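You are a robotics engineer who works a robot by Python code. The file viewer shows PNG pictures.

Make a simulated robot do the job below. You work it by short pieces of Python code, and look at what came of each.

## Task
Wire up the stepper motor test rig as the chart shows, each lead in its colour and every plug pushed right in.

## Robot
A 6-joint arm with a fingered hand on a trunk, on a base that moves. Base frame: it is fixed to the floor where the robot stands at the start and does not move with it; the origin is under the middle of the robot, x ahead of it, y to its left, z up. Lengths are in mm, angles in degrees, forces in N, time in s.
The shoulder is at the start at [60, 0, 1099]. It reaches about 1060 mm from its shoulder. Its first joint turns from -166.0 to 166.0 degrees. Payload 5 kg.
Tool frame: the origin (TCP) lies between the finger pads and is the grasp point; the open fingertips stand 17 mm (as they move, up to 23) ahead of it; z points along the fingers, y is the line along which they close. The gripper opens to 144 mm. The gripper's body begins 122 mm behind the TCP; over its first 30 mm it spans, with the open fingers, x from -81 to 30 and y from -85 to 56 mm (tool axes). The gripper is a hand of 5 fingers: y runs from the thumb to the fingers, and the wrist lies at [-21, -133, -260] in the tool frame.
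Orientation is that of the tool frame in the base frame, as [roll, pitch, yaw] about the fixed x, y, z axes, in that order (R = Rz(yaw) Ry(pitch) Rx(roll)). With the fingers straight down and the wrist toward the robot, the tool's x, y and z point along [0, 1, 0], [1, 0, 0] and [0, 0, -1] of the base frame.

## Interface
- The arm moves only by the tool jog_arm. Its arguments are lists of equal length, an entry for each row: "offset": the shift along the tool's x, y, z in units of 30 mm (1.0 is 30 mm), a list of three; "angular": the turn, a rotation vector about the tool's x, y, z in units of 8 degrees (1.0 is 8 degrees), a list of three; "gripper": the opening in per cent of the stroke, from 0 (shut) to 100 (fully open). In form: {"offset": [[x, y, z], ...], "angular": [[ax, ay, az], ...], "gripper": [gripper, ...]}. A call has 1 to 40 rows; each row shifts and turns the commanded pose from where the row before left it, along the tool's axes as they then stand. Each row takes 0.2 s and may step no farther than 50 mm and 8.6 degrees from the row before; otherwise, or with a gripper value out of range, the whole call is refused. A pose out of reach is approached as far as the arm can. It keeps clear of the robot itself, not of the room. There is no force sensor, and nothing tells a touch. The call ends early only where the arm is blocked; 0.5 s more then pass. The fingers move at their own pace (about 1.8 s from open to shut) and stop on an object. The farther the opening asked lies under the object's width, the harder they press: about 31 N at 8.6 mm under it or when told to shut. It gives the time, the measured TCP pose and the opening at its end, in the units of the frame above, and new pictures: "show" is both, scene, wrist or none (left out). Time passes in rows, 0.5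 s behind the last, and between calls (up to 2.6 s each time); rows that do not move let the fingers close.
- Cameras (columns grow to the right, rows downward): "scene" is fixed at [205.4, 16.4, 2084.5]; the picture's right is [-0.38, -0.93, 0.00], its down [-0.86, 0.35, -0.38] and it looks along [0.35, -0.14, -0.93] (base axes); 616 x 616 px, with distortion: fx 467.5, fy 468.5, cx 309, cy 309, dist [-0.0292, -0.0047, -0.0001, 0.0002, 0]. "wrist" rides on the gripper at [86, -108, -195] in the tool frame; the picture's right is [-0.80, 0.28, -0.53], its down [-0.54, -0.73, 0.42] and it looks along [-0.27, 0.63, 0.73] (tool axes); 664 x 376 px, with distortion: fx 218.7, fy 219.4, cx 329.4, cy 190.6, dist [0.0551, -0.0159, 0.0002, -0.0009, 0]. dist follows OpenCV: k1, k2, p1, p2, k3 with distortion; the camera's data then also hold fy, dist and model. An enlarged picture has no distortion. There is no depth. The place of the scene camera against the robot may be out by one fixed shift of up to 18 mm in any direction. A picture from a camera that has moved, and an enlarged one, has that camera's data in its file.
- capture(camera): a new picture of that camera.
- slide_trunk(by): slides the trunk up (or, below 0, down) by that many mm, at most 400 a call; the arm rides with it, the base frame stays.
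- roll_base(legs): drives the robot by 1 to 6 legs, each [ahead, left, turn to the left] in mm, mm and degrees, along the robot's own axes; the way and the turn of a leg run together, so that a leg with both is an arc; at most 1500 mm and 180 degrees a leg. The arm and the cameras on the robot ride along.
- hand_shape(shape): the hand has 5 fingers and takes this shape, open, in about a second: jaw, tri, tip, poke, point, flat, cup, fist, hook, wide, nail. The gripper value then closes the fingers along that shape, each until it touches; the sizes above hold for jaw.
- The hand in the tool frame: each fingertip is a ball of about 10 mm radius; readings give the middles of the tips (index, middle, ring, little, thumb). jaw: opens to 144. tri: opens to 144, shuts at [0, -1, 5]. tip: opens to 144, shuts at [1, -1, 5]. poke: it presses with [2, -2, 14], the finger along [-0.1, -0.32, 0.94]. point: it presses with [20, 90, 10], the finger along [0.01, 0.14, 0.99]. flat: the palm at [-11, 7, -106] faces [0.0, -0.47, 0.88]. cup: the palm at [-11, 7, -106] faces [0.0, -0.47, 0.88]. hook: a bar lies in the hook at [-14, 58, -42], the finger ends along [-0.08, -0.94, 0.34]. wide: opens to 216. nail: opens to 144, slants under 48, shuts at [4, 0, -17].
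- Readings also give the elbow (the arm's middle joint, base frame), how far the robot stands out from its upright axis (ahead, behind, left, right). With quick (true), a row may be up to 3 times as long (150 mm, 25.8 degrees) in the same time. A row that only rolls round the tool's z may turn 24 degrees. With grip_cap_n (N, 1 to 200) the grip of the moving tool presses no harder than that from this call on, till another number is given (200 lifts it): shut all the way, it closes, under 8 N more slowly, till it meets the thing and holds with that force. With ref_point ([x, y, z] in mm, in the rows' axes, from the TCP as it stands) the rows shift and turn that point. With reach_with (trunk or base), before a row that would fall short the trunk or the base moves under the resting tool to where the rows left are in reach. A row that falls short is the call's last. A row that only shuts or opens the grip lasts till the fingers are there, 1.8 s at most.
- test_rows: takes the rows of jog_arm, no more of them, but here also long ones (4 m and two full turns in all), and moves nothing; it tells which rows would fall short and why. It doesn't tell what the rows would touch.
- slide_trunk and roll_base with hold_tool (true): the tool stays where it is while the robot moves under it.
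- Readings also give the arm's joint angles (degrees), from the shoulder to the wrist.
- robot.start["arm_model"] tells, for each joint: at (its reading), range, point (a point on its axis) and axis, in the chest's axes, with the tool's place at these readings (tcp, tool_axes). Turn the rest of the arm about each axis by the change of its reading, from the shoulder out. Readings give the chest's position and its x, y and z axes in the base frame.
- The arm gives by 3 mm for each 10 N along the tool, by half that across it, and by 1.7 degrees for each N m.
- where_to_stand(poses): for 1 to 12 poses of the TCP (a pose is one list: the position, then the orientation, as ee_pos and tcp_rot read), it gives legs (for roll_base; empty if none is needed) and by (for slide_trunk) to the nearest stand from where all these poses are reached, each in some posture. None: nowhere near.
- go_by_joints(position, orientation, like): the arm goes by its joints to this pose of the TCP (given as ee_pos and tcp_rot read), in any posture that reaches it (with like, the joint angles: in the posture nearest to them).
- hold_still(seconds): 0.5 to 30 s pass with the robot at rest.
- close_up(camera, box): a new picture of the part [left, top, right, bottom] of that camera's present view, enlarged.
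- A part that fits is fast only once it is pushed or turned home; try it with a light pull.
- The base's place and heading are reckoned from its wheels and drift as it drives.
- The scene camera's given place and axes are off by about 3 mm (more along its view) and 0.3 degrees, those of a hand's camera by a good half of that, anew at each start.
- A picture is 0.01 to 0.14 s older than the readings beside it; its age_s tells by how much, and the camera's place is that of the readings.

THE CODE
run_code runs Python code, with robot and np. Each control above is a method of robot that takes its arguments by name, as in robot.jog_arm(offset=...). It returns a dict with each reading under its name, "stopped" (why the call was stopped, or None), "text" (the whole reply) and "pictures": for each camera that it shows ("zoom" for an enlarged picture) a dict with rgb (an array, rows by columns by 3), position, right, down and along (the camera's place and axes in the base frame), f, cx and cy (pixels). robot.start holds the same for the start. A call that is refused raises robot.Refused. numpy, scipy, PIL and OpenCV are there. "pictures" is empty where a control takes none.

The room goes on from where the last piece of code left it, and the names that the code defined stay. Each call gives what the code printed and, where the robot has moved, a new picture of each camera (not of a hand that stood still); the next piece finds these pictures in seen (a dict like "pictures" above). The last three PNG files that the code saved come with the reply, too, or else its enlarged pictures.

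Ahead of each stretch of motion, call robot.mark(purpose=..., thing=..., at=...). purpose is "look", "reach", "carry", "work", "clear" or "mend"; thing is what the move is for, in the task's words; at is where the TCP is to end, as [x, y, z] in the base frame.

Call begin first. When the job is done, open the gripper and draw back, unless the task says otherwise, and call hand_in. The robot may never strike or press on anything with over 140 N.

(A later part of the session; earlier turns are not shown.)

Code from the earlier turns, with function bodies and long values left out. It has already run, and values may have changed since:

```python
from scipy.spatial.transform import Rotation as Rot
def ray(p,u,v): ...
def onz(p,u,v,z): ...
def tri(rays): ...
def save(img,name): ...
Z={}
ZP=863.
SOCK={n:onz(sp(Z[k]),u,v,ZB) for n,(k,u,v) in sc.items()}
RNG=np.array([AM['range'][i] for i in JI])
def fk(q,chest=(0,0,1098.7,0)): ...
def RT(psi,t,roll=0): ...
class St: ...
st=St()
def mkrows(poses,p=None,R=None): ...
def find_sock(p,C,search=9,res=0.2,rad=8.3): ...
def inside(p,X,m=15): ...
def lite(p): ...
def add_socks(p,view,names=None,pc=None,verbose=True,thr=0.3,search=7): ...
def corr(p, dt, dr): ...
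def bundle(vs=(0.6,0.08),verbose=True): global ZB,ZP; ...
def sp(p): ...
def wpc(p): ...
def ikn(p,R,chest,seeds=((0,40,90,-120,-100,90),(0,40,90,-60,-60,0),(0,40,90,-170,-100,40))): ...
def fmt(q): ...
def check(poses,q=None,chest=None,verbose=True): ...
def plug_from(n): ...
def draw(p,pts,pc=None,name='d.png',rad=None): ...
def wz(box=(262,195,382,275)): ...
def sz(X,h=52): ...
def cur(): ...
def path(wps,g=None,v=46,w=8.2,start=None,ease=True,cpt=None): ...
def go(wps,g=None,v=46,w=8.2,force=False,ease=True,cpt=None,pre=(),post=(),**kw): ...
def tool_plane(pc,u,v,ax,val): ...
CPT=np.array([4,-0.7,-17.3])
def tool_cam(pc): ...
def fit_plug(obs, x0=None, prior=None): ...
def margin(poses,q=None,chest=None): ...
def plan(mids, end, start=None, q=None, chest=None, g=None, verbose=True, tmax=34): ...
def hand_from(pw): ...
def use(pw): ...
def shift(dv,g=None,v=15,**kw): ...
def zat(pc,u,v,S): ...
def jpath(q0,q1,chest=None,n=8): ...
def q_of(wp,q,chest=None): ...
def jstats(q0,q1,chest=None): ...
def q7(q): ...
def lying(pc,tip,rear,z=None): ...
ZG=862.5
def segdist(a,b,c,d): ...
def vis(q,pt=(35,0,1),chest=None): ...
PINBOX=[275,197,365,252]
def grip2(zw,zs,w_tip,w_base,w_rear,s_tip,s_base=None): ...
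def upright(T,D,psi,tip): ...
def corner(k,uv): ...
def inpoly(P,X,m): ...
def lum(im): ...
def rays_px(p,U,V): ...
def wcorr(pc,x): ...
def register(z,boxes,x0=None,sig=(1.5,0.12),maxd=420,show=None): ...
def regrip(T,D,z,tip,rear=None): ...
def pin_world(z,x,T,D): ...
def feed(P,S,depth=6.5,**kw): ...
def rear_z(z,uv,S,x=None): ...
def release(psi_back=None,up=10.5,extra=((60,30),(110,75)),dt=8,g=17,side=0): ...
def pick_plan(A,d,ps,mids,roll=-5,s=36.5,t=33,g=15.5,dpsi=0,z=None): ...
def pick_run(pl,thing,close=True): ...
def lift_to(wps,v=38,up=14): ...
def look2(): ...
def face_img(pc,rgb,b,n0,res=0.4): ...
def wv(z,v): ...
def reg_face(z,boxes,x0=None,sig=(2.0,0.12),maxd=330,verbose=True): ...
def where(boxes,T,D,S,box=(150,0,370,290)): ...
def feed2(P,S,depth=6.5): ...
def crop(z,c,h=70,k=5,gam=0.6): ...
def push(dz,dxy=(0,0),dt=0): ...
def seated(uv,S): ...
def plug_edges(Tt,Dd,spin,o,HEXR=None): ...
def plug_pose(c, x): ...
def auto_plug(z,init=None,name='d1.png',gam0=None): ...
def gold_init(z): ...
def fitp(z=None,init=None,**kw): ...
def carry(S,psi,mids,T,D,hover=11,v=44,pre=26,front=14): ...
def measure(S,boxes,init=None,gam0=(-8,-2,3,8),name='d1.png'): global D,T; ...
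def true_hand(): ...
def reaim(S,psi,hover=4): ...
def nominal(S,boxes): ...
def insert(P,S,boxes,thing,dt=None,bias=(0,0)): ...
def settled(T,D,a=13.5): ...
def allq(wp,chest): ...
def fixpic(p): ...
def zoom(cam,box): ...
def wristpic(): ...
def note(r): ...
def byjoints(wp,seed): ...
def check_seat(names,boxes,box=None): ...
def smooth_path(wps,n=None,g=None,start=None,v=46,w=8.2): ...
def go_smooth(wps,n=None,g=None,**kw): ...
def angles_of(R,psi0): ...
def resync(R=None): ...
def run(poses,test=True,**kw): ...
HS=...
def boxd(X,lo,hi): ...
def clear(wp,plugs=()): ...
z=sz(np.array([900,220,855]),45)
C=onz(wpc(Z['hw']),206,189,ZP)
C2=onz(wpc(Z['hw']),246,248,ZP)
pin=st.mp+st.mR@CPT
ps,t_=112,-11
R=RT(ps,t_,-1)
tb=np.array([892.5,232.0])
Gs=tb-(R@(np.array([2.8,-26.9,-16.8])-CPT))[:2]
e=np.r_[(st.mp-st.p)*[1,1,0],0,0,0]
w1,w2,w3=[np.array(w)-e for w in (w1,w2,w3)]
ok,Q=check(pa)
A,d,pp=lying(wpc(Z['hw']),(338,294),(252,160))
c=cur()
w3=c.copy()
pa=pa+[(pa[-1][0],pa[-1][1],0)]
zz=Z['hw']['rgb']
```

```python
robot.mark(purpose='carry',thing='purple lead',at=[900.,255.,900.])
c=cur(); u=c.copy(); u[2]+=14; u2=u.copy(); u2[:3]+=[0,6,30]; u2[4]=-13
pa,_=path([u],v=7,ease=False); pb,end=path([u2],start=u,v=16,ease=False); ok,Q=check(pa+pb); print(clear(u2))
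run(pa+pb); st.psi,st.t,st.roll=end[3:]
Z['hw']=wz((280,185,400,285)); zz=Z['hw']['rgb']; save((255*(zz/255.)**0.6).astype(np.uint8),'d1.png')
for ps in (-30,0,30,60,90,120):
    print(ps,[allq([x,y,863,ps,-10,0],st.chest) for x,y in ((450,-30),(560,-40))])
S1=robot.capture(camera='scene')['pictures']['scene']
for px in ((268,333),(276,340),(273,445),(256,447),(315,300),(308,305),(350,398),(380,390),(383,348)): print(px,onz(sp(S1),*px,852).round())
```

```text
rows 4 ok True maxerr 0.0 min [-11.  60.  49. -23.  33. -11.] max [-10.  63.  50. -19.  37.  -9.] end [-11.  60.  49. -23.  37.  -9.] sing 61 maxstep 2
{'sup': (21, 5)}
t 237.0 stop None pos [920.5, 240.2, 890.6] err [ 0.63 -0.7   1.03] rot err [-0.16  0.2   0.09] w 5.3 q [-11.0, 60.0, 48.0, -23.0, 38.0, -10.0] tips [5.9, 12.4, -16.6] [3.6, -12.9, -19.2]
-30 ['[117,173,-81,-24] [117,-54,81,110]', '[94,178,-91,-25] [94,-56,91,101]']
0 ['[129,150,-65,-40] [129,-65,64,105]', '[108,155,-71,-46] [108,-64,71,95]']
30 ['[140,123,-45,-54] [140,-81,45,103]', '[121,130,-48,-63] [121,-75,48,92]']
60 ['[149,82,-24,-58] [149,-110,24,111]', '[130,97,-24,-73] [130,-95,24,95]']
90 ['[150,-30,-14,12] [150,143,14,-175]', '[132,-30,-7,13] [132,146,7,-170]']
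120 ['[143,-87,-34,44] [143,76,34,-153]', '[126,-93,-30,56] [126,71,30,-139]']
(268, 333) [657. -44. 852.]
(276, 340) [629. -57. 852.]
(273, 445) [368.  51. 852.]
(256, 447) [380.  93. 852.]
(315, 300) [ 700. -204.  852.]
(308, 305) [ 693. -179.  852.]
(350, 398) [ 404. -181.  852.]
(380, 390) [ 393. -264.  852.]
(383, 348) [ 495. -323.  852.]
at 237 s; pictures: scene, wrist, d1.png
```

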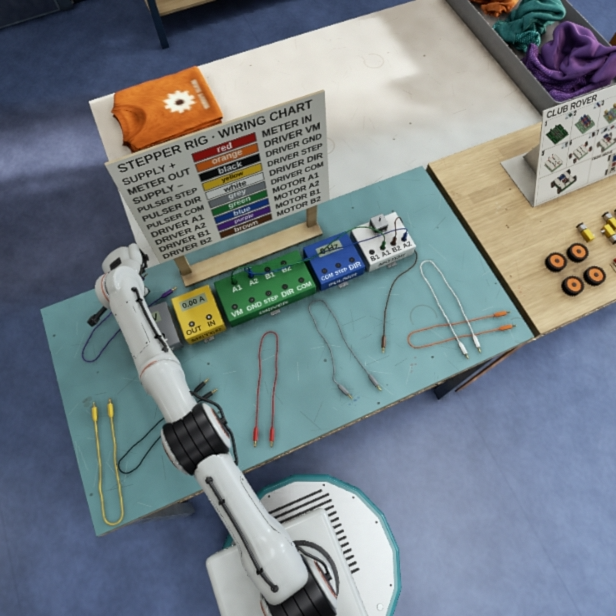

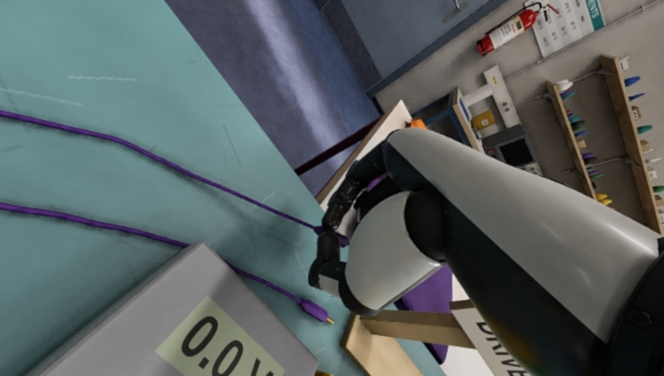

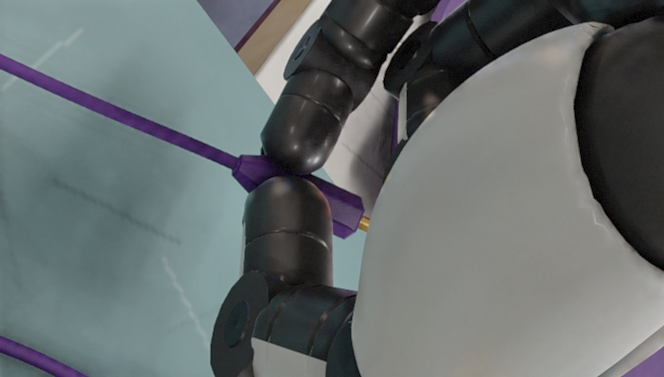

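```python
from scipy.optimize import least_squares
print(RNG)
def solve3(P,w,q0):
    def f(a):
        t,R,_,_=fk(np.r_[a,w],st.chest); return t+R@CPT-P
    r=least_squares(f,q0[:3]); return np.r_[r.x,w],np.abs(r.fun).max()
qf=q_of([450,-20,863,10,-10,-1],np.array([-10,20,130,-65,60,105.])); print(qf.round())
WP=[(900,270,1040),(870,260,1280),(850,225,1490),(650,70,1490),(420,-125,1475),(405,-125,1410),(530,-120,1270),(650,-100,1130),(620,-50,1040),(500,-25,925),(450,-20,880)]
fr=[0.03,0.1,0.2,0.35,0.5,0.55,0.65,0.8,0.88,0.97,1]
q=st.q.copy(); psi_=st.psi
for P,f_ in zip(WP,fr):
    w=st.q[3:]+(qf[3:]-st.q[3:])*f_; q,e=solve3(np.array(P,float),w,q); t,R,_,_=fk(q,st.chest); a=angles_of(R,psi_); psi_=a[0]
    print(P,q.round(),'%.1f'%e,np.round(a),'x',R[:,0].round(2),'z',R[:,2].round(2),clear(list(P)+list(a)))
```

```text
[[-164.  164.]
 [ -84.  118.]
 [   2.  147.]
 [-164.  164.]
 [-164.  164.]
 [-172.  172.]]
[ -3.  15. 133. -70.  60. 105.]
(900, 270, 1040) [-13.  46.  57. -25.  38.  -6.] 0.0 [105. -12.  -7.] x [-0.23  0.95 -0.21] z [ 0.17 -0.17 -0.97] {}
(870, 260, 1280) [-13.  28.  59. -28.  40.   2.] 0.0 [ 99.  -8. -23.] x [-0.1   0.99 -0.13] z [ 0.4  -0.08 -0.91] {}
(850, 225, 1490) [-11.  22.  48. -33.  42.  13.] 0.0 [ 85.   4. -39.] x [0.04 1.   0.05] z [ 0.64  0.01 -0.77] {}
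(650, 70, 1490) [ -1. -13.  87. -40.  45.  31.] 0.0 [ 60.  16. -33.] x [0.35 0.91 0.23] z [ 0.59 -0.02 -0.8 ] {}
(420, -125, 1475) [ 24. -42. 112. -47.  49.  48.] 0.0 [ 18.  32. -32.] x [0.72 0.52 0.45] z [ 0.64 -0.26 -0.72] {}
(405, -125, 1410) [ 24. -46. 120. -49.  50.  54.] 0.0 [ 15.  32. -27.] x [0.76 0.45 0.47] z [ 0.61 -0.24 -0.76] {}
(530, -120, 1270) [ 16. -22. 116. -53.  52.  65.] 0.0 [ 19.  22. -13.] x [0.85 0.37 0.36] z [ 0.42 -0.08 -0.91] {}
(650, -100, 1130) [  9.   5. 105. -60.  55.  82.] 0.0 [14. 16. -5.] x [0.93 0.25 0.27] z [ 0.28 -0.01 -0.96] {}
(620, -50, 1040) [  3.   8. 113. -64.  57.  91.] 0.0 [13. 10. -2.] x [0.96 0.23 0.17] z [ 0.18  0.   -0.98] {}
(500, -25, 925) [ -1.   9. 129. -68.  59. 102.] 0.0 [10. -2. -1.] x [ 0.98  0.18 -0.03] z [-0.03 -0.02 -1.  ] {}
(450, -20, 880) [ -3.  12. 134. -70.  60. 105.] 0.0 [10. -8. -1.] x [ 0.98  0.17 -0.14] z [-0.13 -0.05 -0.99] {'table': (20, 0)}
at 237 s; pictures: none, as the robot has not moved
```

```python
W=[(900,270,1040,105,-12,-7),(870,260,1280,100,-12,-23),(845,225,1490,88,-12,-42),(650,70,1490,62,-10,-25),(440,-125,1475,35,-10,-5),(410,-125,1410,30,-10,0),(530,-120,1270,22,-10,0),(650,-100,1130,15,-10,0),(620,-50,1040,12,-10,0),(500,-25,925,10,-10,-1),(450,-20,880,10,-10,-1)]
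q=st.q.copy()
for w in W:
    q2=q_of(w,q); print(w,None if q2 is None else q2.round(),clear(w))
    if q2 is not None: q=q2
```

```text
(900, 270, 1040, 105, -12, -7) [-13.  46.  56. -25.  39.  -7.] {}
(870, 260, 1280, 100, -12, -23) [-14.  28.  60. -34.  40.   4.] {}
(845, 225, 1490, 88, -12, -42) [-17.  22.  49. -59.  47.  23.] {}
(650, 70, 1490, 62, -10, -25) [-13.   2.  64. -70.  83.  14.] {}
(440, -125, 1475, 35, -10, -5) [ 16.  -8.  66. -68. 111. -10.] {}
(410, -125, 1410, 30, -10, 0) [ 19. -14.  80. -65. 108.  -3.] {}
(530, -120, 1270, 22, -10, 0) [ 12.  -1.  88. -65.  95.  27.] {}
(650, -100, 1130, 15, -10, 0) [  7.  21.  80. -66.  90.  47.] {}
(620, -50, 1040, 12, -10, 0) [  2.  20.  95. -65.  84.  65.] {}
(500, -25, 925, 10, -10, -1) [ -2.  13. 123. -66.  68.  91.] {}
(450, -20, 880, 10, -10, -1) [ -3.  13. 133. -69.  62. 102.] {'table': (20, 0)}
at 237 s; pictures: none, as the robot has not moved
```

```python
W1=[(905,270,1040,105,-13,-7),(885,262,1280,100,-14,-23),(868,240,1450,92,-13,-38),(835,215,1492,86,-12,-41),(650,65,1492,62,-10,-25),(425,-125,1465,33,-10,-3)]
pa,e1=path(W1[:3],v=44); pb,e2=smooth_path(W1[3:],n=24,start=e1)
poses=pa+pb; ok,Q=check(poses)
mn={}
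for p,R,g in poses:
    for k,v in clear(list(p+R@CPT)+list(angles_of(R,90))).items(): mn[k]=min(mn.get(k,(99,0)),v)
print(mn); rw=mkrows(poses); print((np.linalg.norm(rw['offset'],axis=1)*30).round(), np.linalg.norm(rw['angular'],axis=1).max()*8)
print(robot.test_rows(**rw)['text'][:300])
```

```text
rows 38 ok True maxerr 0.0 min [-17.  -9.  45. -72.  37. -10.] max [ 17.  58.  68. -24. 113.  26.] end [ 17.  -9.  68. -68. 113. -10.] sing 52 maxstep 7
{}
[23. 43. 43. 43. 43. 43. 43. 43. 43. 43. 43. 43. 43. 19.  8.  8.  8. 15. 22. 23. 30. 30. 38. 38. 38. 45. 45. 38. 38. 38. 30. 30. 23. 23. 15.  8.  8.  8.] 5.46708609028989
every row is in reach
fingertips at the last pose, as now bent (base frame): [[433.0, -135.0, 1465.0], [417.0, -123.0, 1532.0], [397.0, -133.0, 1546.0], [384.0, -139.0, 1557.0], [418.0, -116.0, 1466.0]]
at 237 s; pictures: scene, wrist
```

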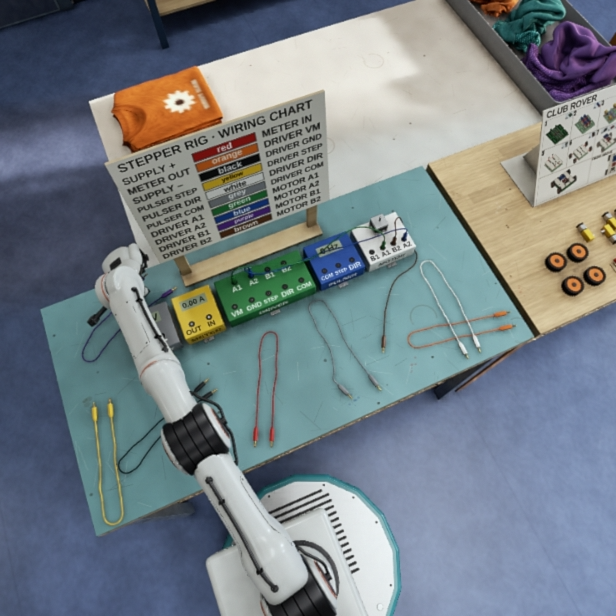

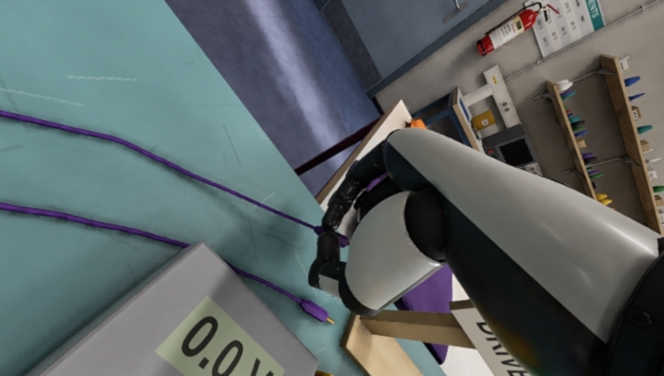

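```python
robot.mark(purpose='carry',thing='purple lead',at=[float(v) for v in poses[-1][0]])
run(poses); st.psi,st.t,st.roll=e2[3:]
Z['hw']=wz((280,185,400,285)); zz=Z['hw']['rgb']; save((255*(zz/255.)**0.6).astype(np.uint8),'d1.png')
z=sz(np.array([460,-100,900]),70); save(z['rgb'],'d2.png')
```

```text
t 245.7 stop None pos [420.8, -131.9, 1449.7] err [ 1.08 -0.31  0.98] rot err [-0.27 -0.04 -0.03] w 4.3 q [17.0, -9.0, 67.0, -69.0, 114.0, -10.0] tips [5.4, 11.2, -17.2] [5.9, -12.8, -18.7]
at 247 s; pictures: scene, wrist, d1.png, d2.png
```

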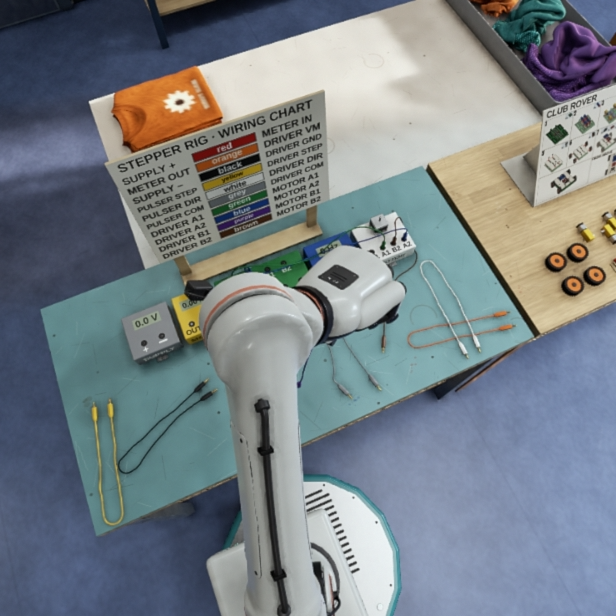

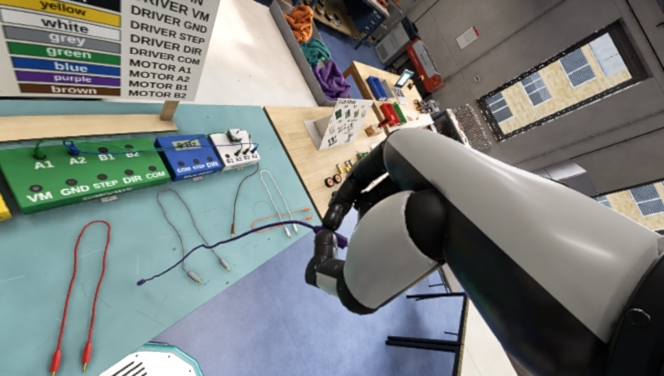

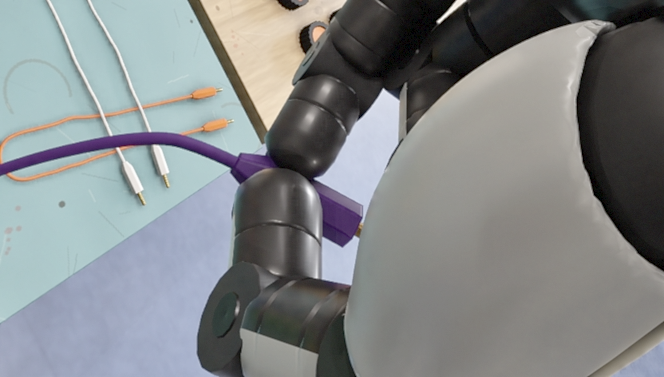

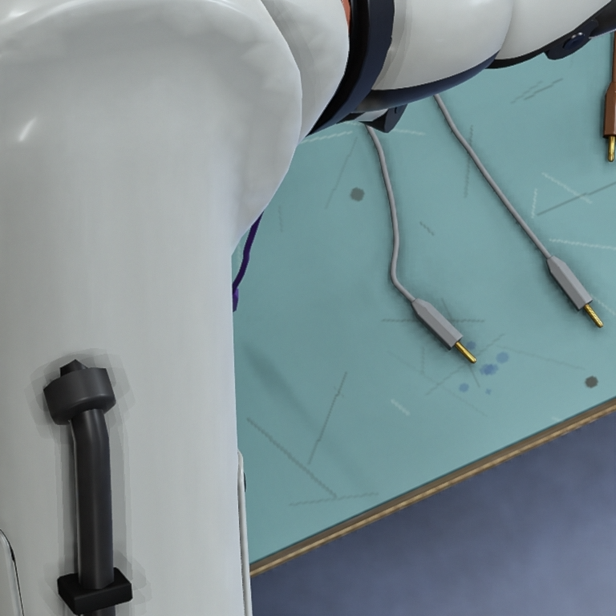

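```python
Z['a']=wz((106,262,176,302)); save(Z['a']['rgb'],'d1.png')
z=sz(np.array([460,-100,900]),70); save(z['rgb'],'d2.png')
w=wristpic(); print(tri([ray(sp(z),233,298),ray(wpc(w),141,282)]), cur())
```

```text
(array([475.6 , -61.14, 928.06]), [np.float64(1.265370991612062), np.float64(1.2653709916120919)]) [ 425. -125. 1465.   33.  -10.   -3.]
at 250 s; pictures: d1.png, d2.png
```

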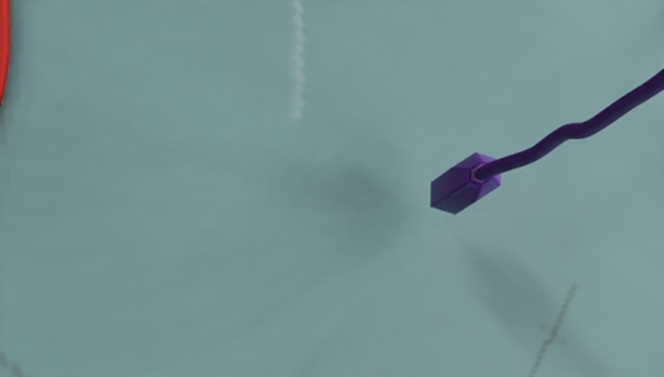

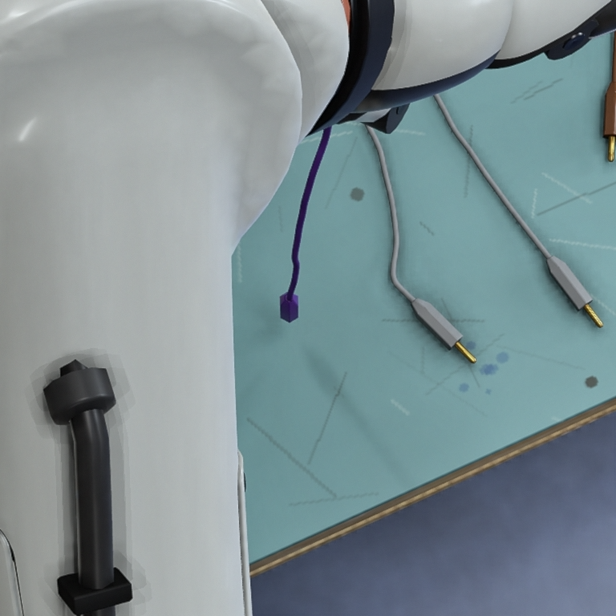

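```python
print(tri([ray(sp(z),289,308),ray(wpc(Z['a']),463,185)]))
Z['a']=wz((106,262,176,302)); save(Z['a']['rgb'],'d1.png')
z=sz(np.array([460,-100,900]),70); save(z['rgb'],'d2.png')
```

```text
(array([462.74, -89.55, 903.22]), [np.float64(0.15362577554172896), np.float64(0.15362577554172693)])
at 250 s; pictures: d1.png, d2.png
```

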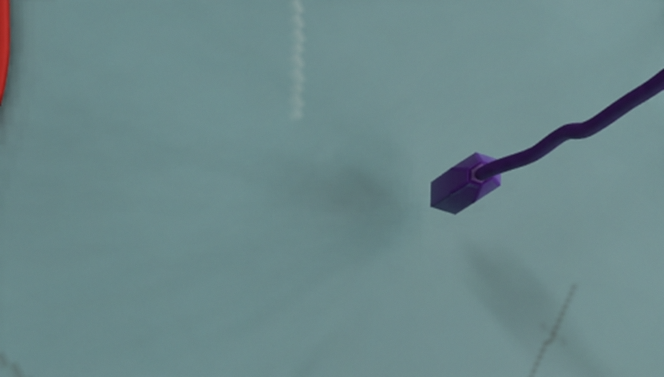

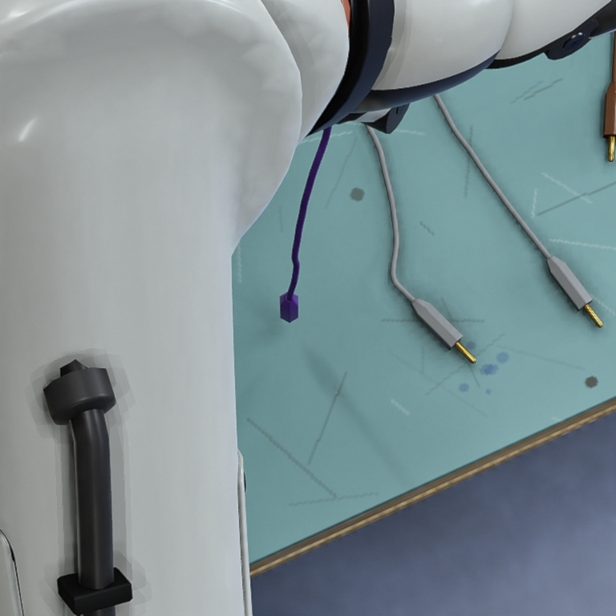

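```python
pc=wpc(Z['hw']); ph,Rh=hand_from(Z['hw']); n_=np.array([np.sin(np.radians(-11)),0,-np.cos(np.radians(-11))])
def intool(u,v):
    o,dd=ray(pc,u,v); o=Rh.T@(o-ph); dd=Rh.T@dd; return o+dd*((np.array([3,0,-9.3])-o)@n_)/(dd@n_)
a_,b_=intool(233,167),intool(357,226); print(a_,b_,np.degrees(np.arctan2((b_-a_)[1],-(b_-a_)[0])))
Wa=[(402,-140,1446,30,-10,-2)]
Wb=[(450,-140,1402,27,-10,0),(540,-135,1302,22,-10,0),(635,-118,1188,15,-10,0),(645,-72,1118,12,-10,0),(585,-42,1028,10,-10,0),(490,-22,918,8,-10,-1),(455,-16,880,8,-10,-1)]
pa,e1=path(Wa,v=12); pb,e2=path(Wb,start=e1,v=36); pc_,e3=path([(455,-16,863.5,8,-10,-1)],start=e2,v=6,ease=False)
poses=pa+pb+pc_; ok,Q=check(poses); assert ok
robot.mark(purpose='carry',thing='purple lead',at=[float(v) for v in poses[-1][0]])
run(poses); st.psi,st.t,st.roll=e3[3:]
Z['hw']=wz((280,185,400,285)); zz=Z['hw']['rgb']; save((255*(zz/255.)**0.6).astype(np.uint8),'d1.png')
z=sz(np.array([520,-80,852]),80); save(z['rgb'],'d2.png')
```

```text
[ 19.78  -2.97 -12.56] [-24.99   6.58  -3.86] 12.029542919760965
rows 29 ok True maxerr 0.0 min [ -3. -12.  69. -68.  62. -10.] max [ 21.  22. 131. -65. 113. 105.] end [ -3.  16. 131. -68.  62. 105.] sing 83 maxstep 7
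t 256.4 stop None pos [447.2, -20.3, 848.2] err [-0.76 -0.86  1.03] rot err [-0.1   0.09 -0.11] w 4.5 q [-4.0, 16.0, 131.0, -68.0, 62.0, 105.0] tips [5.3, 9.7, -18.2] [4.5, -12.6, -17.9]
at 256 s; pictures: scene, wrist, d1.png, d2.png
```

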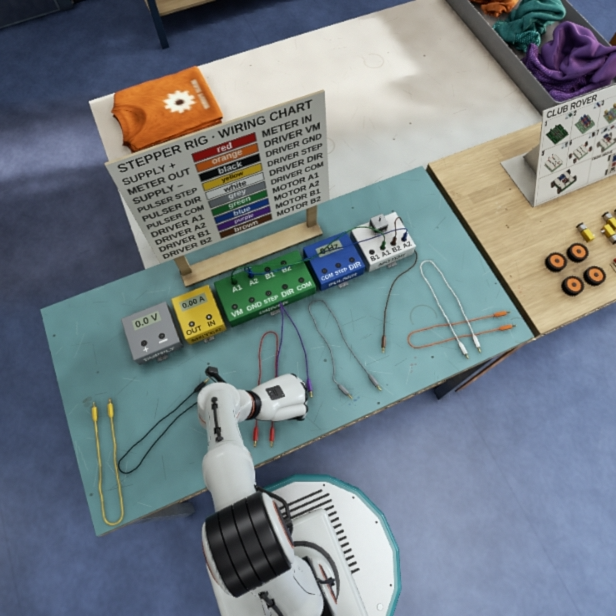

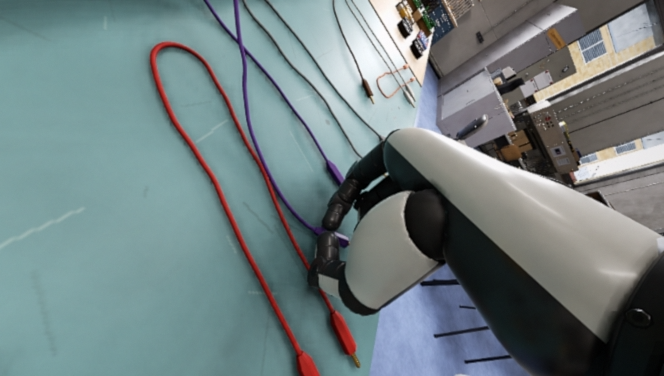

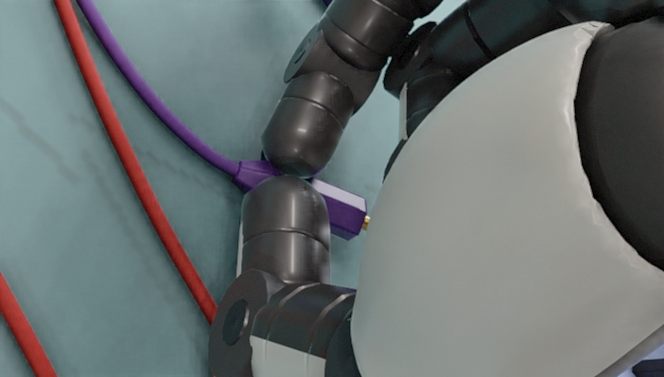

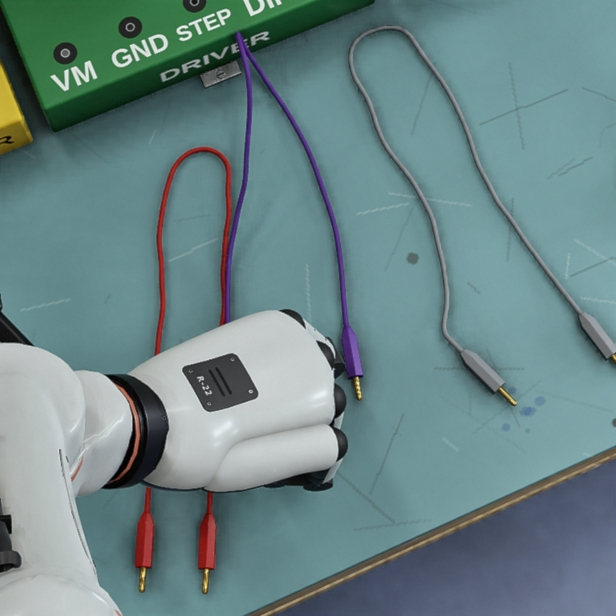

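```python
A2_,d2_,ps2=lying(sp(z),(360,400),(347,328))
c=cur(); u=c.copy(); u[2]=880; u2=np.array([462,-10,935,12,-8,-1.])
pa=[(st.p,st.R,15)]; pb,_=path([u],g=15,v=8,ease=False); pc_,e3=path([u2],g=15,start=u,v=30,ease=False)
ok,Q=check(pa+pb+pc_); assert ok
robot.mark(purpose='clear',thing='purple lead',at=[float(v) for v in pc_[-1][0]])
run(pa+pb+pc_); st.psi,st.t,st.roll=e3[3:]
for wp in ([450,-20,935,195,28,0],[450,-20,935,180,20,0],[450,-20,900,195,30,-3],[470,-95,935,165,28,0]):
    print(wp,allq(wp,st.chest)); q1=q_of(wp,np.array([0,15,125,-100,-85,90.])); print(q1.round(),jstats(st.q,q1))
Z['hw']=wz((200,180,380,330)); zz=Z['hw']['rgb']; save((255*(zz/255.)**0.7).astype(np.uint8),'d1.png')
```

```text
tip [443.87 -87.2  854.5 ] psi 167.8 len 51.4
rows 6 ok True maxerr 0.0 min [ -4.   5. 131. -68.  62.  94.] max [ -3.  16. 131. -67.  66. 105.] end [ -4.   5. 131. -67.  66.  94.] sing 117 maxstep 4
t 259.1 stop None pos [453.5, -15.1, 920.3] err [-2.18 -1.31  1.86] rot err [ 0.13 -0.07 -0.17] w 22.1 q [-4.0, 5.0, 131.0, -66.0, 67.0, 93.0] tips [3.1, 20.6, -15.3] [3.3, -22.0, -18.8]
[450, -20, 935, 195, 28, 0] [90,-125,-117,98] [90,-24,117,-160]
[  21.   37.   90. -125. -117.   98.] {'dev': np.float64(285.0), 'sink': np.float64(11.0), 'minz': np.float64(913.0), 'maxx': np.float64(769.0), 'len': np.float64(659.0)}
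[450, -20, 935, 180, 20, 0] [99,-123,-104,93] [99,-8,104,-152]
[  27.   31.   99. -123. -104.   93.] {'dev': np.float64(251.0), 'sink': np.float64(5.0), 'minz': np.float64(918.0), 'maxx': np.float64(751.0), 'len': np.float64(560.0)}
[450, -20, 900, 195, 30, -3] [88,-124,-118,97] [88,-23,117,-162]
[  21.   43.   88. -124. -118.   97.] {'dev': np.float64(286.0), 'sink': np.float64(8.0), 'minz': np.float64(881.0), 'maxx': np.float64(772.0), 'len': np.float64(663.0)}
[470, -95, 935, 165, 28, 0] [84,-117,-114,109] [84,-12,114,-146]
[  35.   41.   84. -117. -114.  109.] {'dev': np.float64(287.0), 'sink': np.float64(1.0), 'minz': np.float64(923.0), 'maxx': np.float64(790.0), 'len': np.float64(615.0)}
at 259 s; pictures: scene, wrist, d1.png
```

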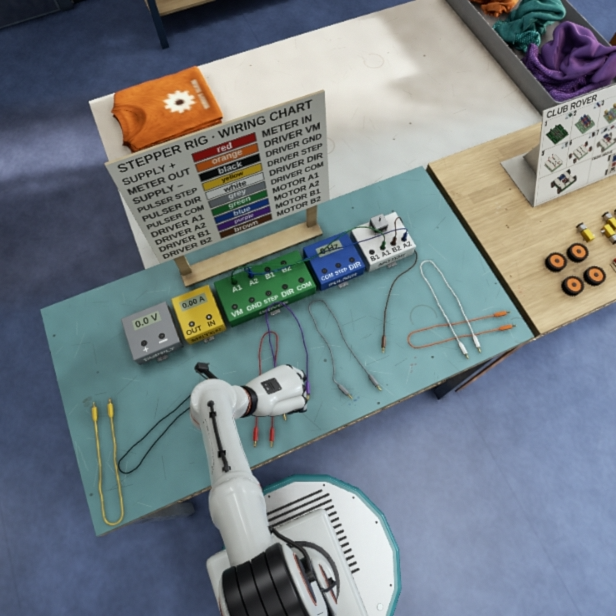

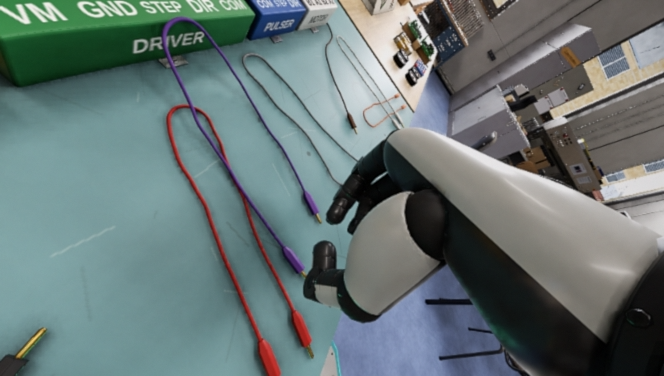

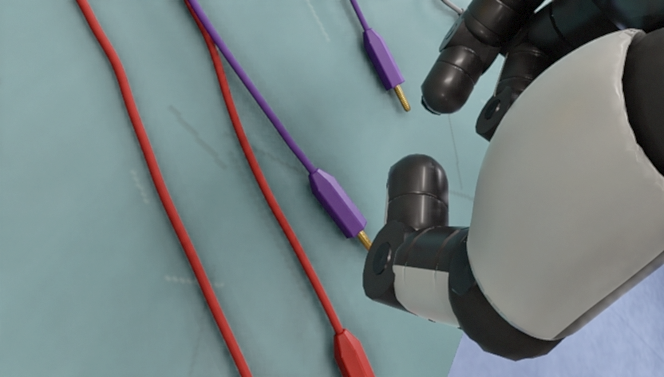

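```python
lying(wpc(Z['hw']),(408,110),(366,29))
Cq=onz(wpc(Z['hw']),313,172,ZP); Fq=onz(wpc(Z['hw']),358,232,ZP); d=(Fq-Cq)/np.linalg.norm(Fq-Cq); A=Cq+53*d; ps=np.degrees(np.arctan2(d[1],d[0]))%360; print(A,ps)
z=sz(np.array([480,-60,852]),60); save(z['rgb'],'d2.png')
def jpath(hov,seed,bulge=(0,0,0),g=None,v=44,w=8.2,q0=None,P0=None):
    q0=st.q.copy() if q0 is None else q0; q1=q_of(hov,np.array(seed,float)); P0=cur()[:3] if P0 is None else P0; P1=np.array(hov[:3],float)
    q0=q_of(cur(),q0)
    F=np.linspace(0,1,241); q=q0.copy(); PP=[];RR=[];QQ=[]
    for f in F:
        P=P0+(P1-P0)*f+np.array(bulge)*np.sin(np.pi*f); q,e=solve3(P,q0[3:]+(q1[3:]-q0[3:])*f,q); t,R,_,_=fk(q,st.chest); PP.append(t);RR.append(R);QQ.append(q)
    PP=np.array(PP);RR=np.array(RR);QQ=np.array(QQ)
    dr=np.degrees(Rot.from_matrix(RR[1:]@RR[:-1].transpose(0,2,1)).magnitude()); c=np.r_[0,np.cumsum(np.maximum(np.linalg.norm(np.diff(PP,axis=0),axis=1)/v,dr/w))]
    n=int(np.ceil(c[-1]*1.03+1)); wt=np.ones(n); wt[0]=0.55; wt[-1]=0.45; cc=np.cumsum(wt)/wt.sum()*c[-1]; out=[];Qo=[]
    for ci in cc:
        f=np.interp(ci,c,F); qq=np.array([np.interp(f,F,QQ[:,j]) for j in range(6)]); t,R,_,_=fk(qq,st.chest); out.append((t,R,st.g if g is None else g)); Qo.append(qq)
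    R=RT(*hov[3:]); out[-1]=(P1-R@CPT,R,out[-1][2]); Qo=np.array(Qo)
    print('rows',n,'min',Qo.min(0).round(),'max',Qo.max(0).round(),'low',min((p+(HS[:,:3]@R.T))[:,2].min() for p,R,g in out).round())
    return out,Qo
G=A-37*d; hov=[G[0],G[1],ZG+45,ps,30,-3]
jp,Qo=jpath(hov,[0,15,125,-110,-100,95],bulge=(90,0,25),g=15.5); print(Qo[:,3:].round().T)
ext,_=path([[G[0],G[1],ZG+45,235,30,-3]],start=hov); print(check(ext,Qo[-1])[0], allq([G[0],G[1],ZG+45,235,30,-3],st.chest))
print(robot.test_rows(**mkrows(jp+ext))['text'][:600])
```

```text
tip [441.62 -75.74 854.5 ] psi 160.2 len 52.1
[413.03   0.14 854.5 ] 170.80428157890321
rows 22 min [  -3.   -3.   95. -118. -107.   94.] max [ 36.  38. 140. -68.  62. 103.] low 906.0
[[ -68.  -70.  -73.  -75.  -78.  -81.  -84.  -88.  -91.  -94.  -97.  -99. -102. -104. -106. -108. -110. -112. -114. -115. -117. -118.]
 [  62.   54.   46.   36.   27.   16.    5.   -5.  -16.  -26.  -35.  -45.  -53.  -61.  -68.  -75.  -82.  -88.  -94.  -99. -105. -107.]
 [  94.   94.   95.   95.   96.   96.   97.   97.   98.   99.   99.  100.  100.  100.  101.  101.  102.  102.  102.  102.  103.  103.]]
rows 9 ok True maxerr 0.0 min [   7.   39.   88. -142. -121.   79.] max [  27.   42.   94. -118. -109.  102.] end [   7.   41.   91. -142. -120.   79.] sing 96 maxstep 5
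True [91,-142,-120,79] [91,-44,120,178]
every row is in reach
fingertips at the last pose, as now bent (base frame): [[431.0, 4.0, 907.0], [476.0, 20.0, 942.0], [495.0, 39.0, 941.0], [507.0, 53.0, 940.0], [467.0, -19.0, 906.0]]
at 259 s; pictures: scene, wrist, d2.png
```

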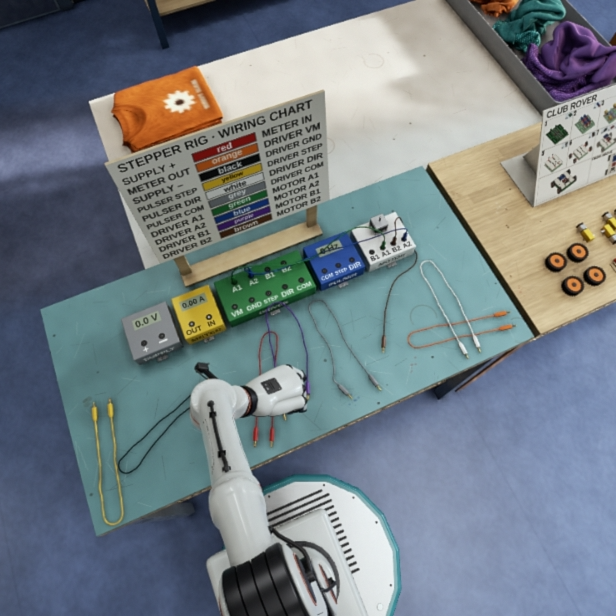

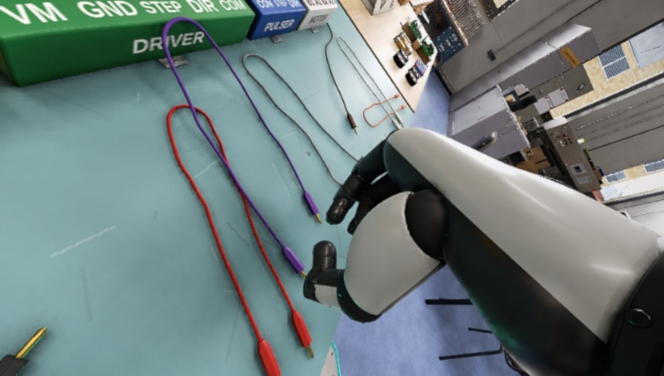

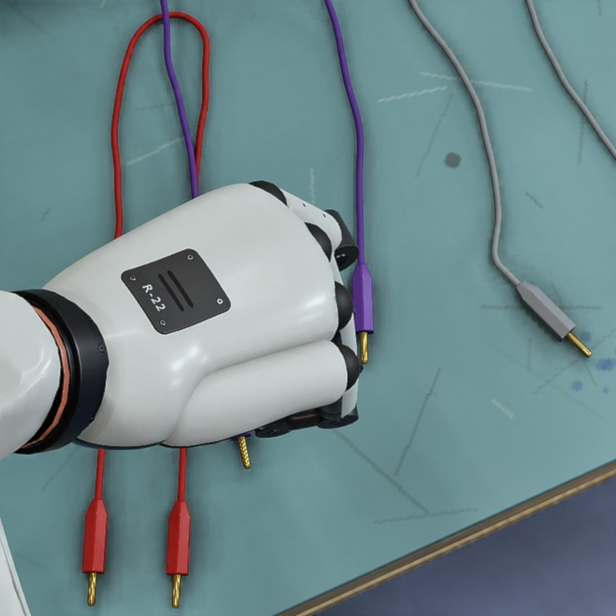

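```python
print(onz(sp(z),247,466,ZP))
robot.mark(purpose='reach',thing='purple lead',at=[float(v) for v in jp[-1][0]-[0,0,45]])
run(jp); st.psi,st.t,st.roll=hov[3:]
Z['hw']=wz((240,175,400,305)); zz=Z['hw']['rgb']; save((255*(zz/255.)**0.7).astype(np.uint8),'d1.png')
z=sz(np.array([450,-10,852]),45); save(z['rgb'],'d2.png')
```

```text
[414.98  -0.9  854.5 ]
t 264.0 stop None pos [444.9, -4.5, 890.2] err [ 0.51  0.38 -0.38] rot err [-0.16 -0.13 -0.15] w 22.1 q [28.0, 38.0, 96.0, -118.0, -107.0, 103.0] tips [3.1, 20.6, -15.3] [3.3, -22.0, -18.8]
at 264 s; pictures: scene, wrist, d1.png, d2.png
```

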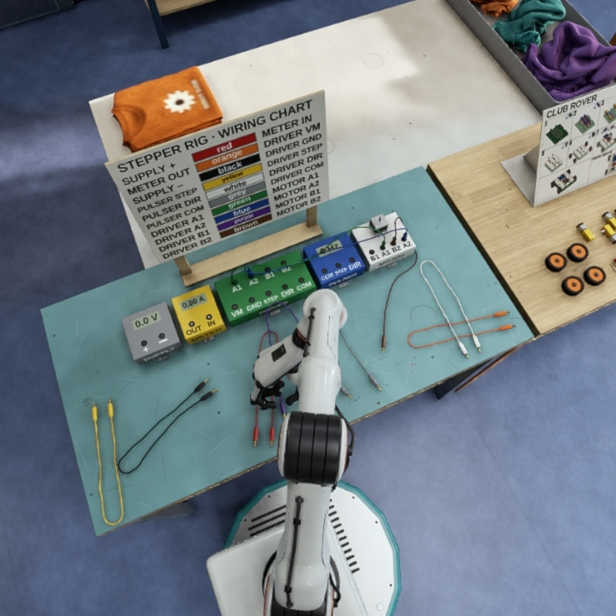

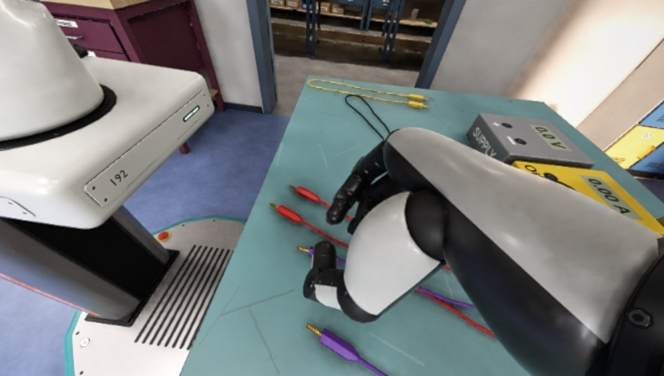

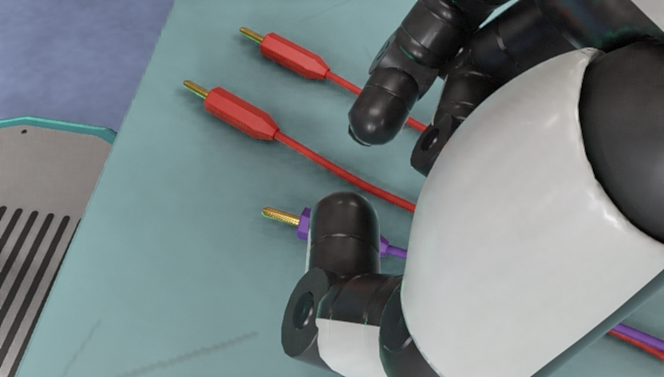

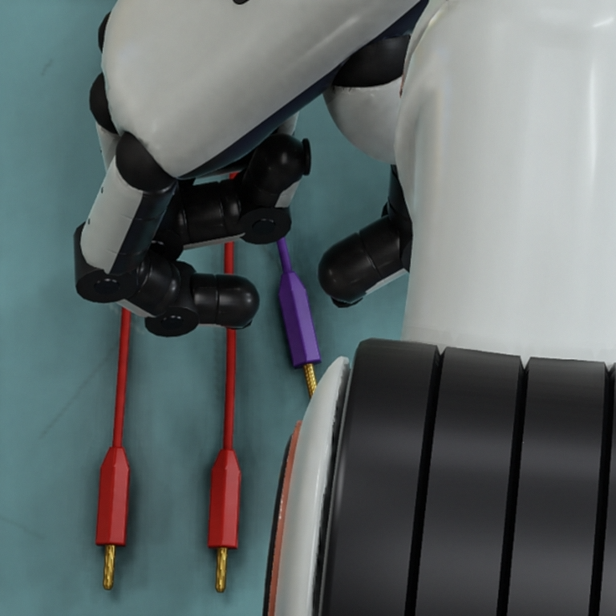

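```python
A,d,ps=lying(wpc(Z['hw']),(262,211),(388,248)); lying(sp(z),(315,398),(288,272))
nrm=np.array([d[1],-d[0],0])
for px in ((222,300),(229,330),(231,400)): X=onz(sp(z),*px,851.2); print('red cable',(A-X)@d,(X-A)@nrm)
for px in ((340,172),(412,208)): X=onz(wpc(Z['hw']),*px,851.2); print('red cable w',(A-X)@d,(X-A)@nrm)
```

```text
tip [412.71   0.22 854.5 ] psi 171.9 len 52.8
tip [416.81  -1.34 854.5 ] psi 171.0 len 49.4
red cable 50.00706730183874 25.4811349688311
red cable 38.09002461562432 25.350866466585607
red cable 11.95021332802385 30.36066468484798
red cable w 24.670207749375223 29.215603558637714
red cable w 58.458810405751734 21.925537532037662
at 264 s; pictures: none, as the robot has not moved
```

```python
def down_pick(A,d,ps,thing,t=30,roll=-3,s=37,z=None,side=0,mark=True):
    while ps-st.psi>180: ps-=360
    while ps-st.psi<-180: ps+=360
    z=z or ZG; nrm=np.array([d[1],-d[0],0]); G=A-s*d+side*nrm-(st.mp-st.p)*[1,1,0]*0.5
    m=[G[0],G[1],z+16,ps,t,roll]; m2=[G[0],G[1],z+7,ps,t,roll]; e=[G[0],G[1],z,ps,t,roll]
    p2,_=path([m,m2],v=12,ease=False); p3,end=path([e],start=m2,v=4,ease=False); ok,Q=check(p2+p3,verbose=False); assert ok
    last=p3[-1]
    if mark: robot.mark(purpose='reach',thing=thing,at=[float(v) for v in last[0]])
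    r=run(p2+p3+[last,(last[0],last[1],0)],grip_cap_n=30); st.psi,st.t,st.roll=end[3:]
    Z['hw']=wz((280,185,400,285)); zz=Z['hw']['rgb']; save((255*(zz/255.)**0.7).astype(np.uint8),'d1.png')
down_pick(A,d,ps,'purple lead',side=-0.7)
```

```text
t 267.2 stop None pos [445.7, -6.4, 846.3] err [ 1.92 -1.31  0.72] rot err [ 0.05  0.14 -0.22] w 2.3 q [28.0, 43.0, 95.0, -120.0, -102.0, 98.0] tips [5.4, 10.8, -15.2] [2.5, -13.7, -17.5]
at 267 s; pictures: scene, wrist, d1.png
```

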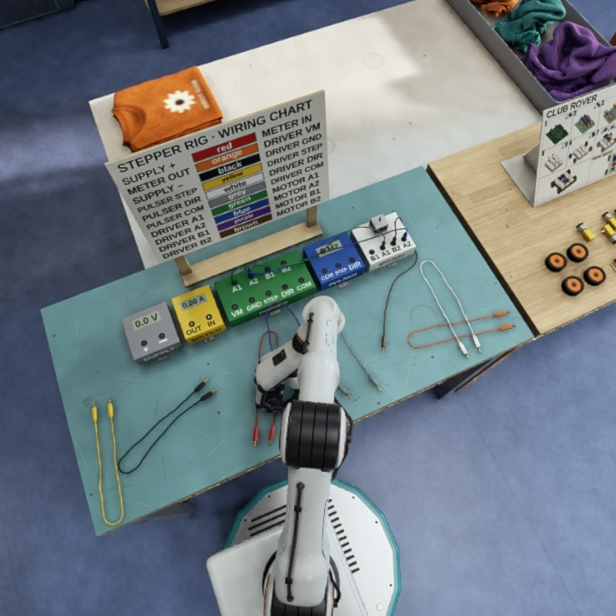

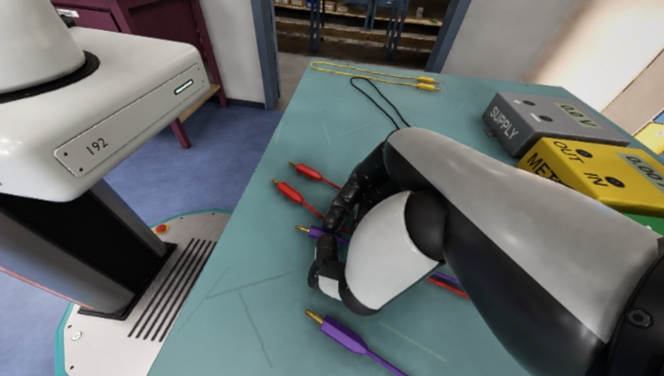

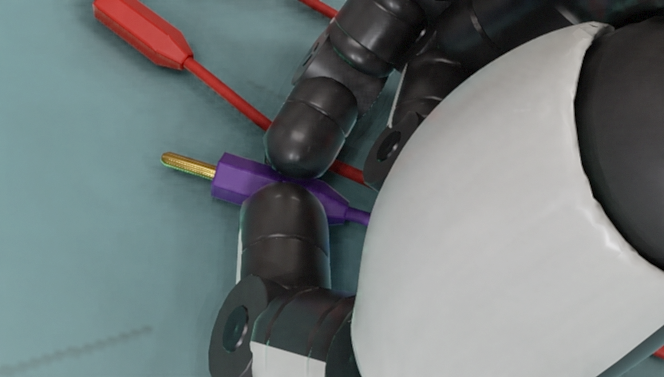

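```python
robot.mark(purpose='carry',thing='purple lead',at=[float(v) for v in SOCK['B1']+[0,0,45]])
c=cur(); lift_to([[c[0]+8,c[1]-3,c[2]+50,c[3]+2,24,-2]],v=24)
Z['pin']=zoom('wrist',PINBOX); T,D=fitp(gam0=(-5,0,5),name='d1.png')
def grip_info(T,D): print('axis at x=2:',T+D*(2-T[0])/D[0],'a %.1f b %.1f'%(np.degrees(np.arctan2(D[2],D[0])),np.degrees(np.arcsin(D[1]))),'L %.1f'%((T-CPT)@D))
grip_info(T,D)
```

```text
rows 4 ok True maxerr 0.0 min [  27.   35.   95. -120. -104.   97.] max [  28.   42.   97. -120. -103.   99.] end [  27.   35.   97. -120. -103.   97.] sing 111 maxstep 3
t 268.5 stop None pos [455.2, -8.3, 895.3] err [1.74 0.43 0.2 ] rot err [-0.16  0.13 -0.09] w 1.5 q [27.0, 35.0, 97.0, -120.0, -103.0, 97.0] tips [5.4, 10.8, -15.2] [2.5, -13.7, -17.5]
init [  0.93 156.   193.    18.  ]
plug fit px [154.86 192.19  18.66   0.   -10.1 ] others [(np.float64(1.95), np.float64(0.0)), (np.float64(1.94), np.float64(0.0)), (np.float64(1.94), np.float64(0.0)), (np.float64(1.93), np.float64(0.0)), (np.float64(1.93), np.float64(0.0))] 
 T [35.09 -1.42  3.97] a 20.3 b -2.9 grip at 36.5
axis at x=2: [ 2.   0.4 -8.3] a 20.3 b -2.9 L 36.5
at 268 s; pictures: scene, wrist, d1.png
```

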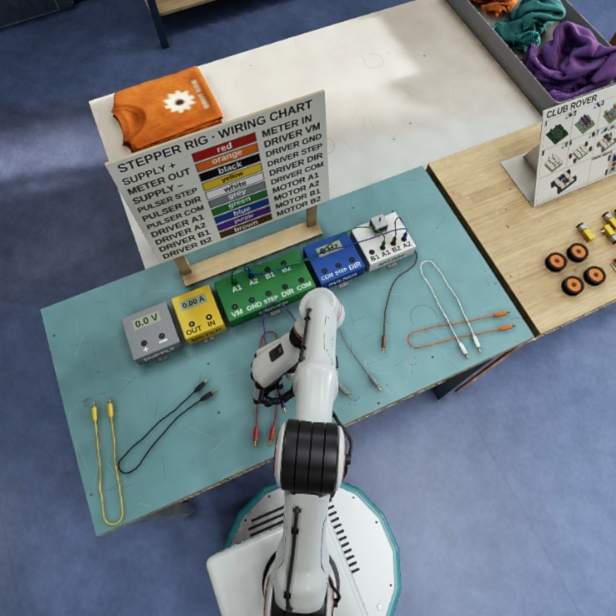

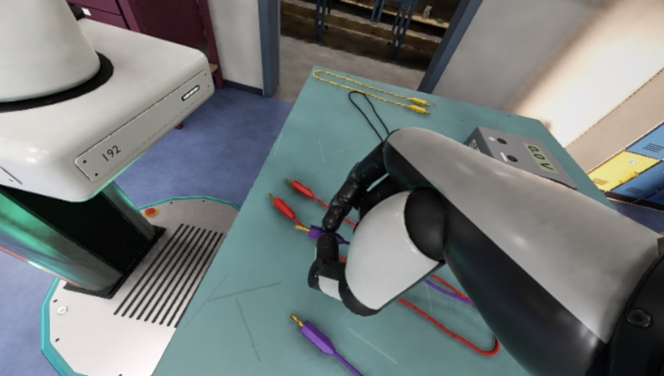

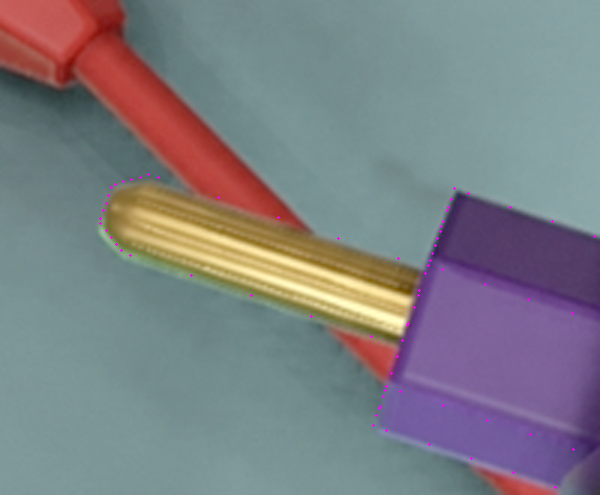

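```python
z=sz(SOCK['B1'],42); save(z['rgb'],'d1.png'); print(SOCK['B1'],SOCK['B2'],SOCK['A2'])
T0,D0=settled(T,D)
for ps in (195,200,205):
    e=upright(T0,D0,ps,SOCK['B1']+[0,0,-18]); print(ps,e.round(1),clear(e,('A1','A2')),allq(e,st.chest))
```

```text
[ 820.24 -105.91  899.55] [ 821.66 -155.95  899.55] [818.89 -55.94 899.55]
195 [ 811.8 -109.1  918.1  195.   -76.5    0. ] {'drv': (7, 1), 'pul': (28, 9), 'table': (12, 21), 'A2': (7, 1)} [58,-73,-94,43] [58,50,94,166]
200 [ 812.1 -109.8  918.1  200.   -76.5    0. ] {'drv': (7, 1), 'pul': (23, 9), 'table': (12, 21), 'A2': (11, 1)} [53,-69,-103,46] [53,47,103,162]
205 [ 812.5 -110.5  918.1  205.   -76.5    0. ] {'drv': (7, 1), 'pul': (19, 9), 'table': (12, 21), 'A2': (15, 1)} [48,-64,-112,52] [48,43,112,159]
at 268 s; pictures: d1.png
```

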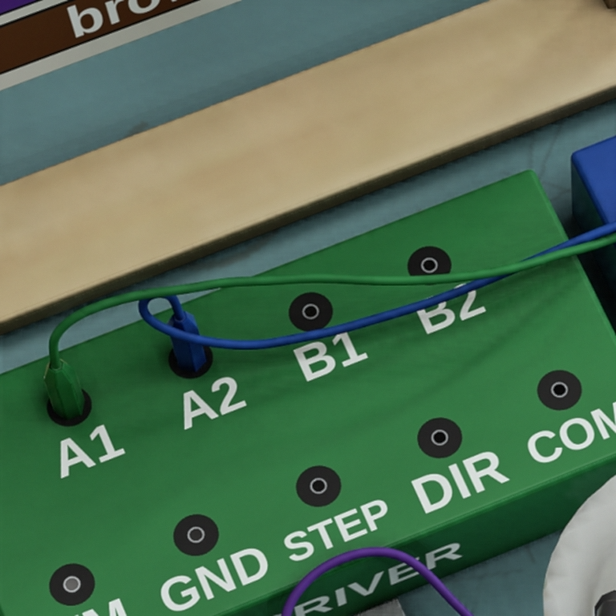

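```python
S=SOCK['B1']
carry(S,200,[(560,-45,1020),(720,-95,1050)],T0,D0,hover=9,pre=50,front=3)
P,Dw=measure(S,['drv','pul']); save(Z['pin']['rgb'],'d2.png')
```

```text
margin -100.0 rows 14 (1, 1) q end [   7.   72.   22. -113. -114.  119.]
Traceback (most recent call last):
  File "code153", line 2, in <module>
    carry(S,200,[(560,-45,1020),(720,-95,1050)],T0,D0,hover=9,pre=50,front=3)
    ~~~~~^^^^^^^^^^^^^^^^^^^^^^^^^^^^^^^^^^^^^^^^^^^^^^^^^^^^^^^^^^^^^^^^^^^^
  File "code98", line 5, in carry
    wps=plan(mids,f); assert wps is not None
                             ^^^^^^^^^^^^^^^
AssertionError
at 268 s; pictures: none, as the robot has not moved
```

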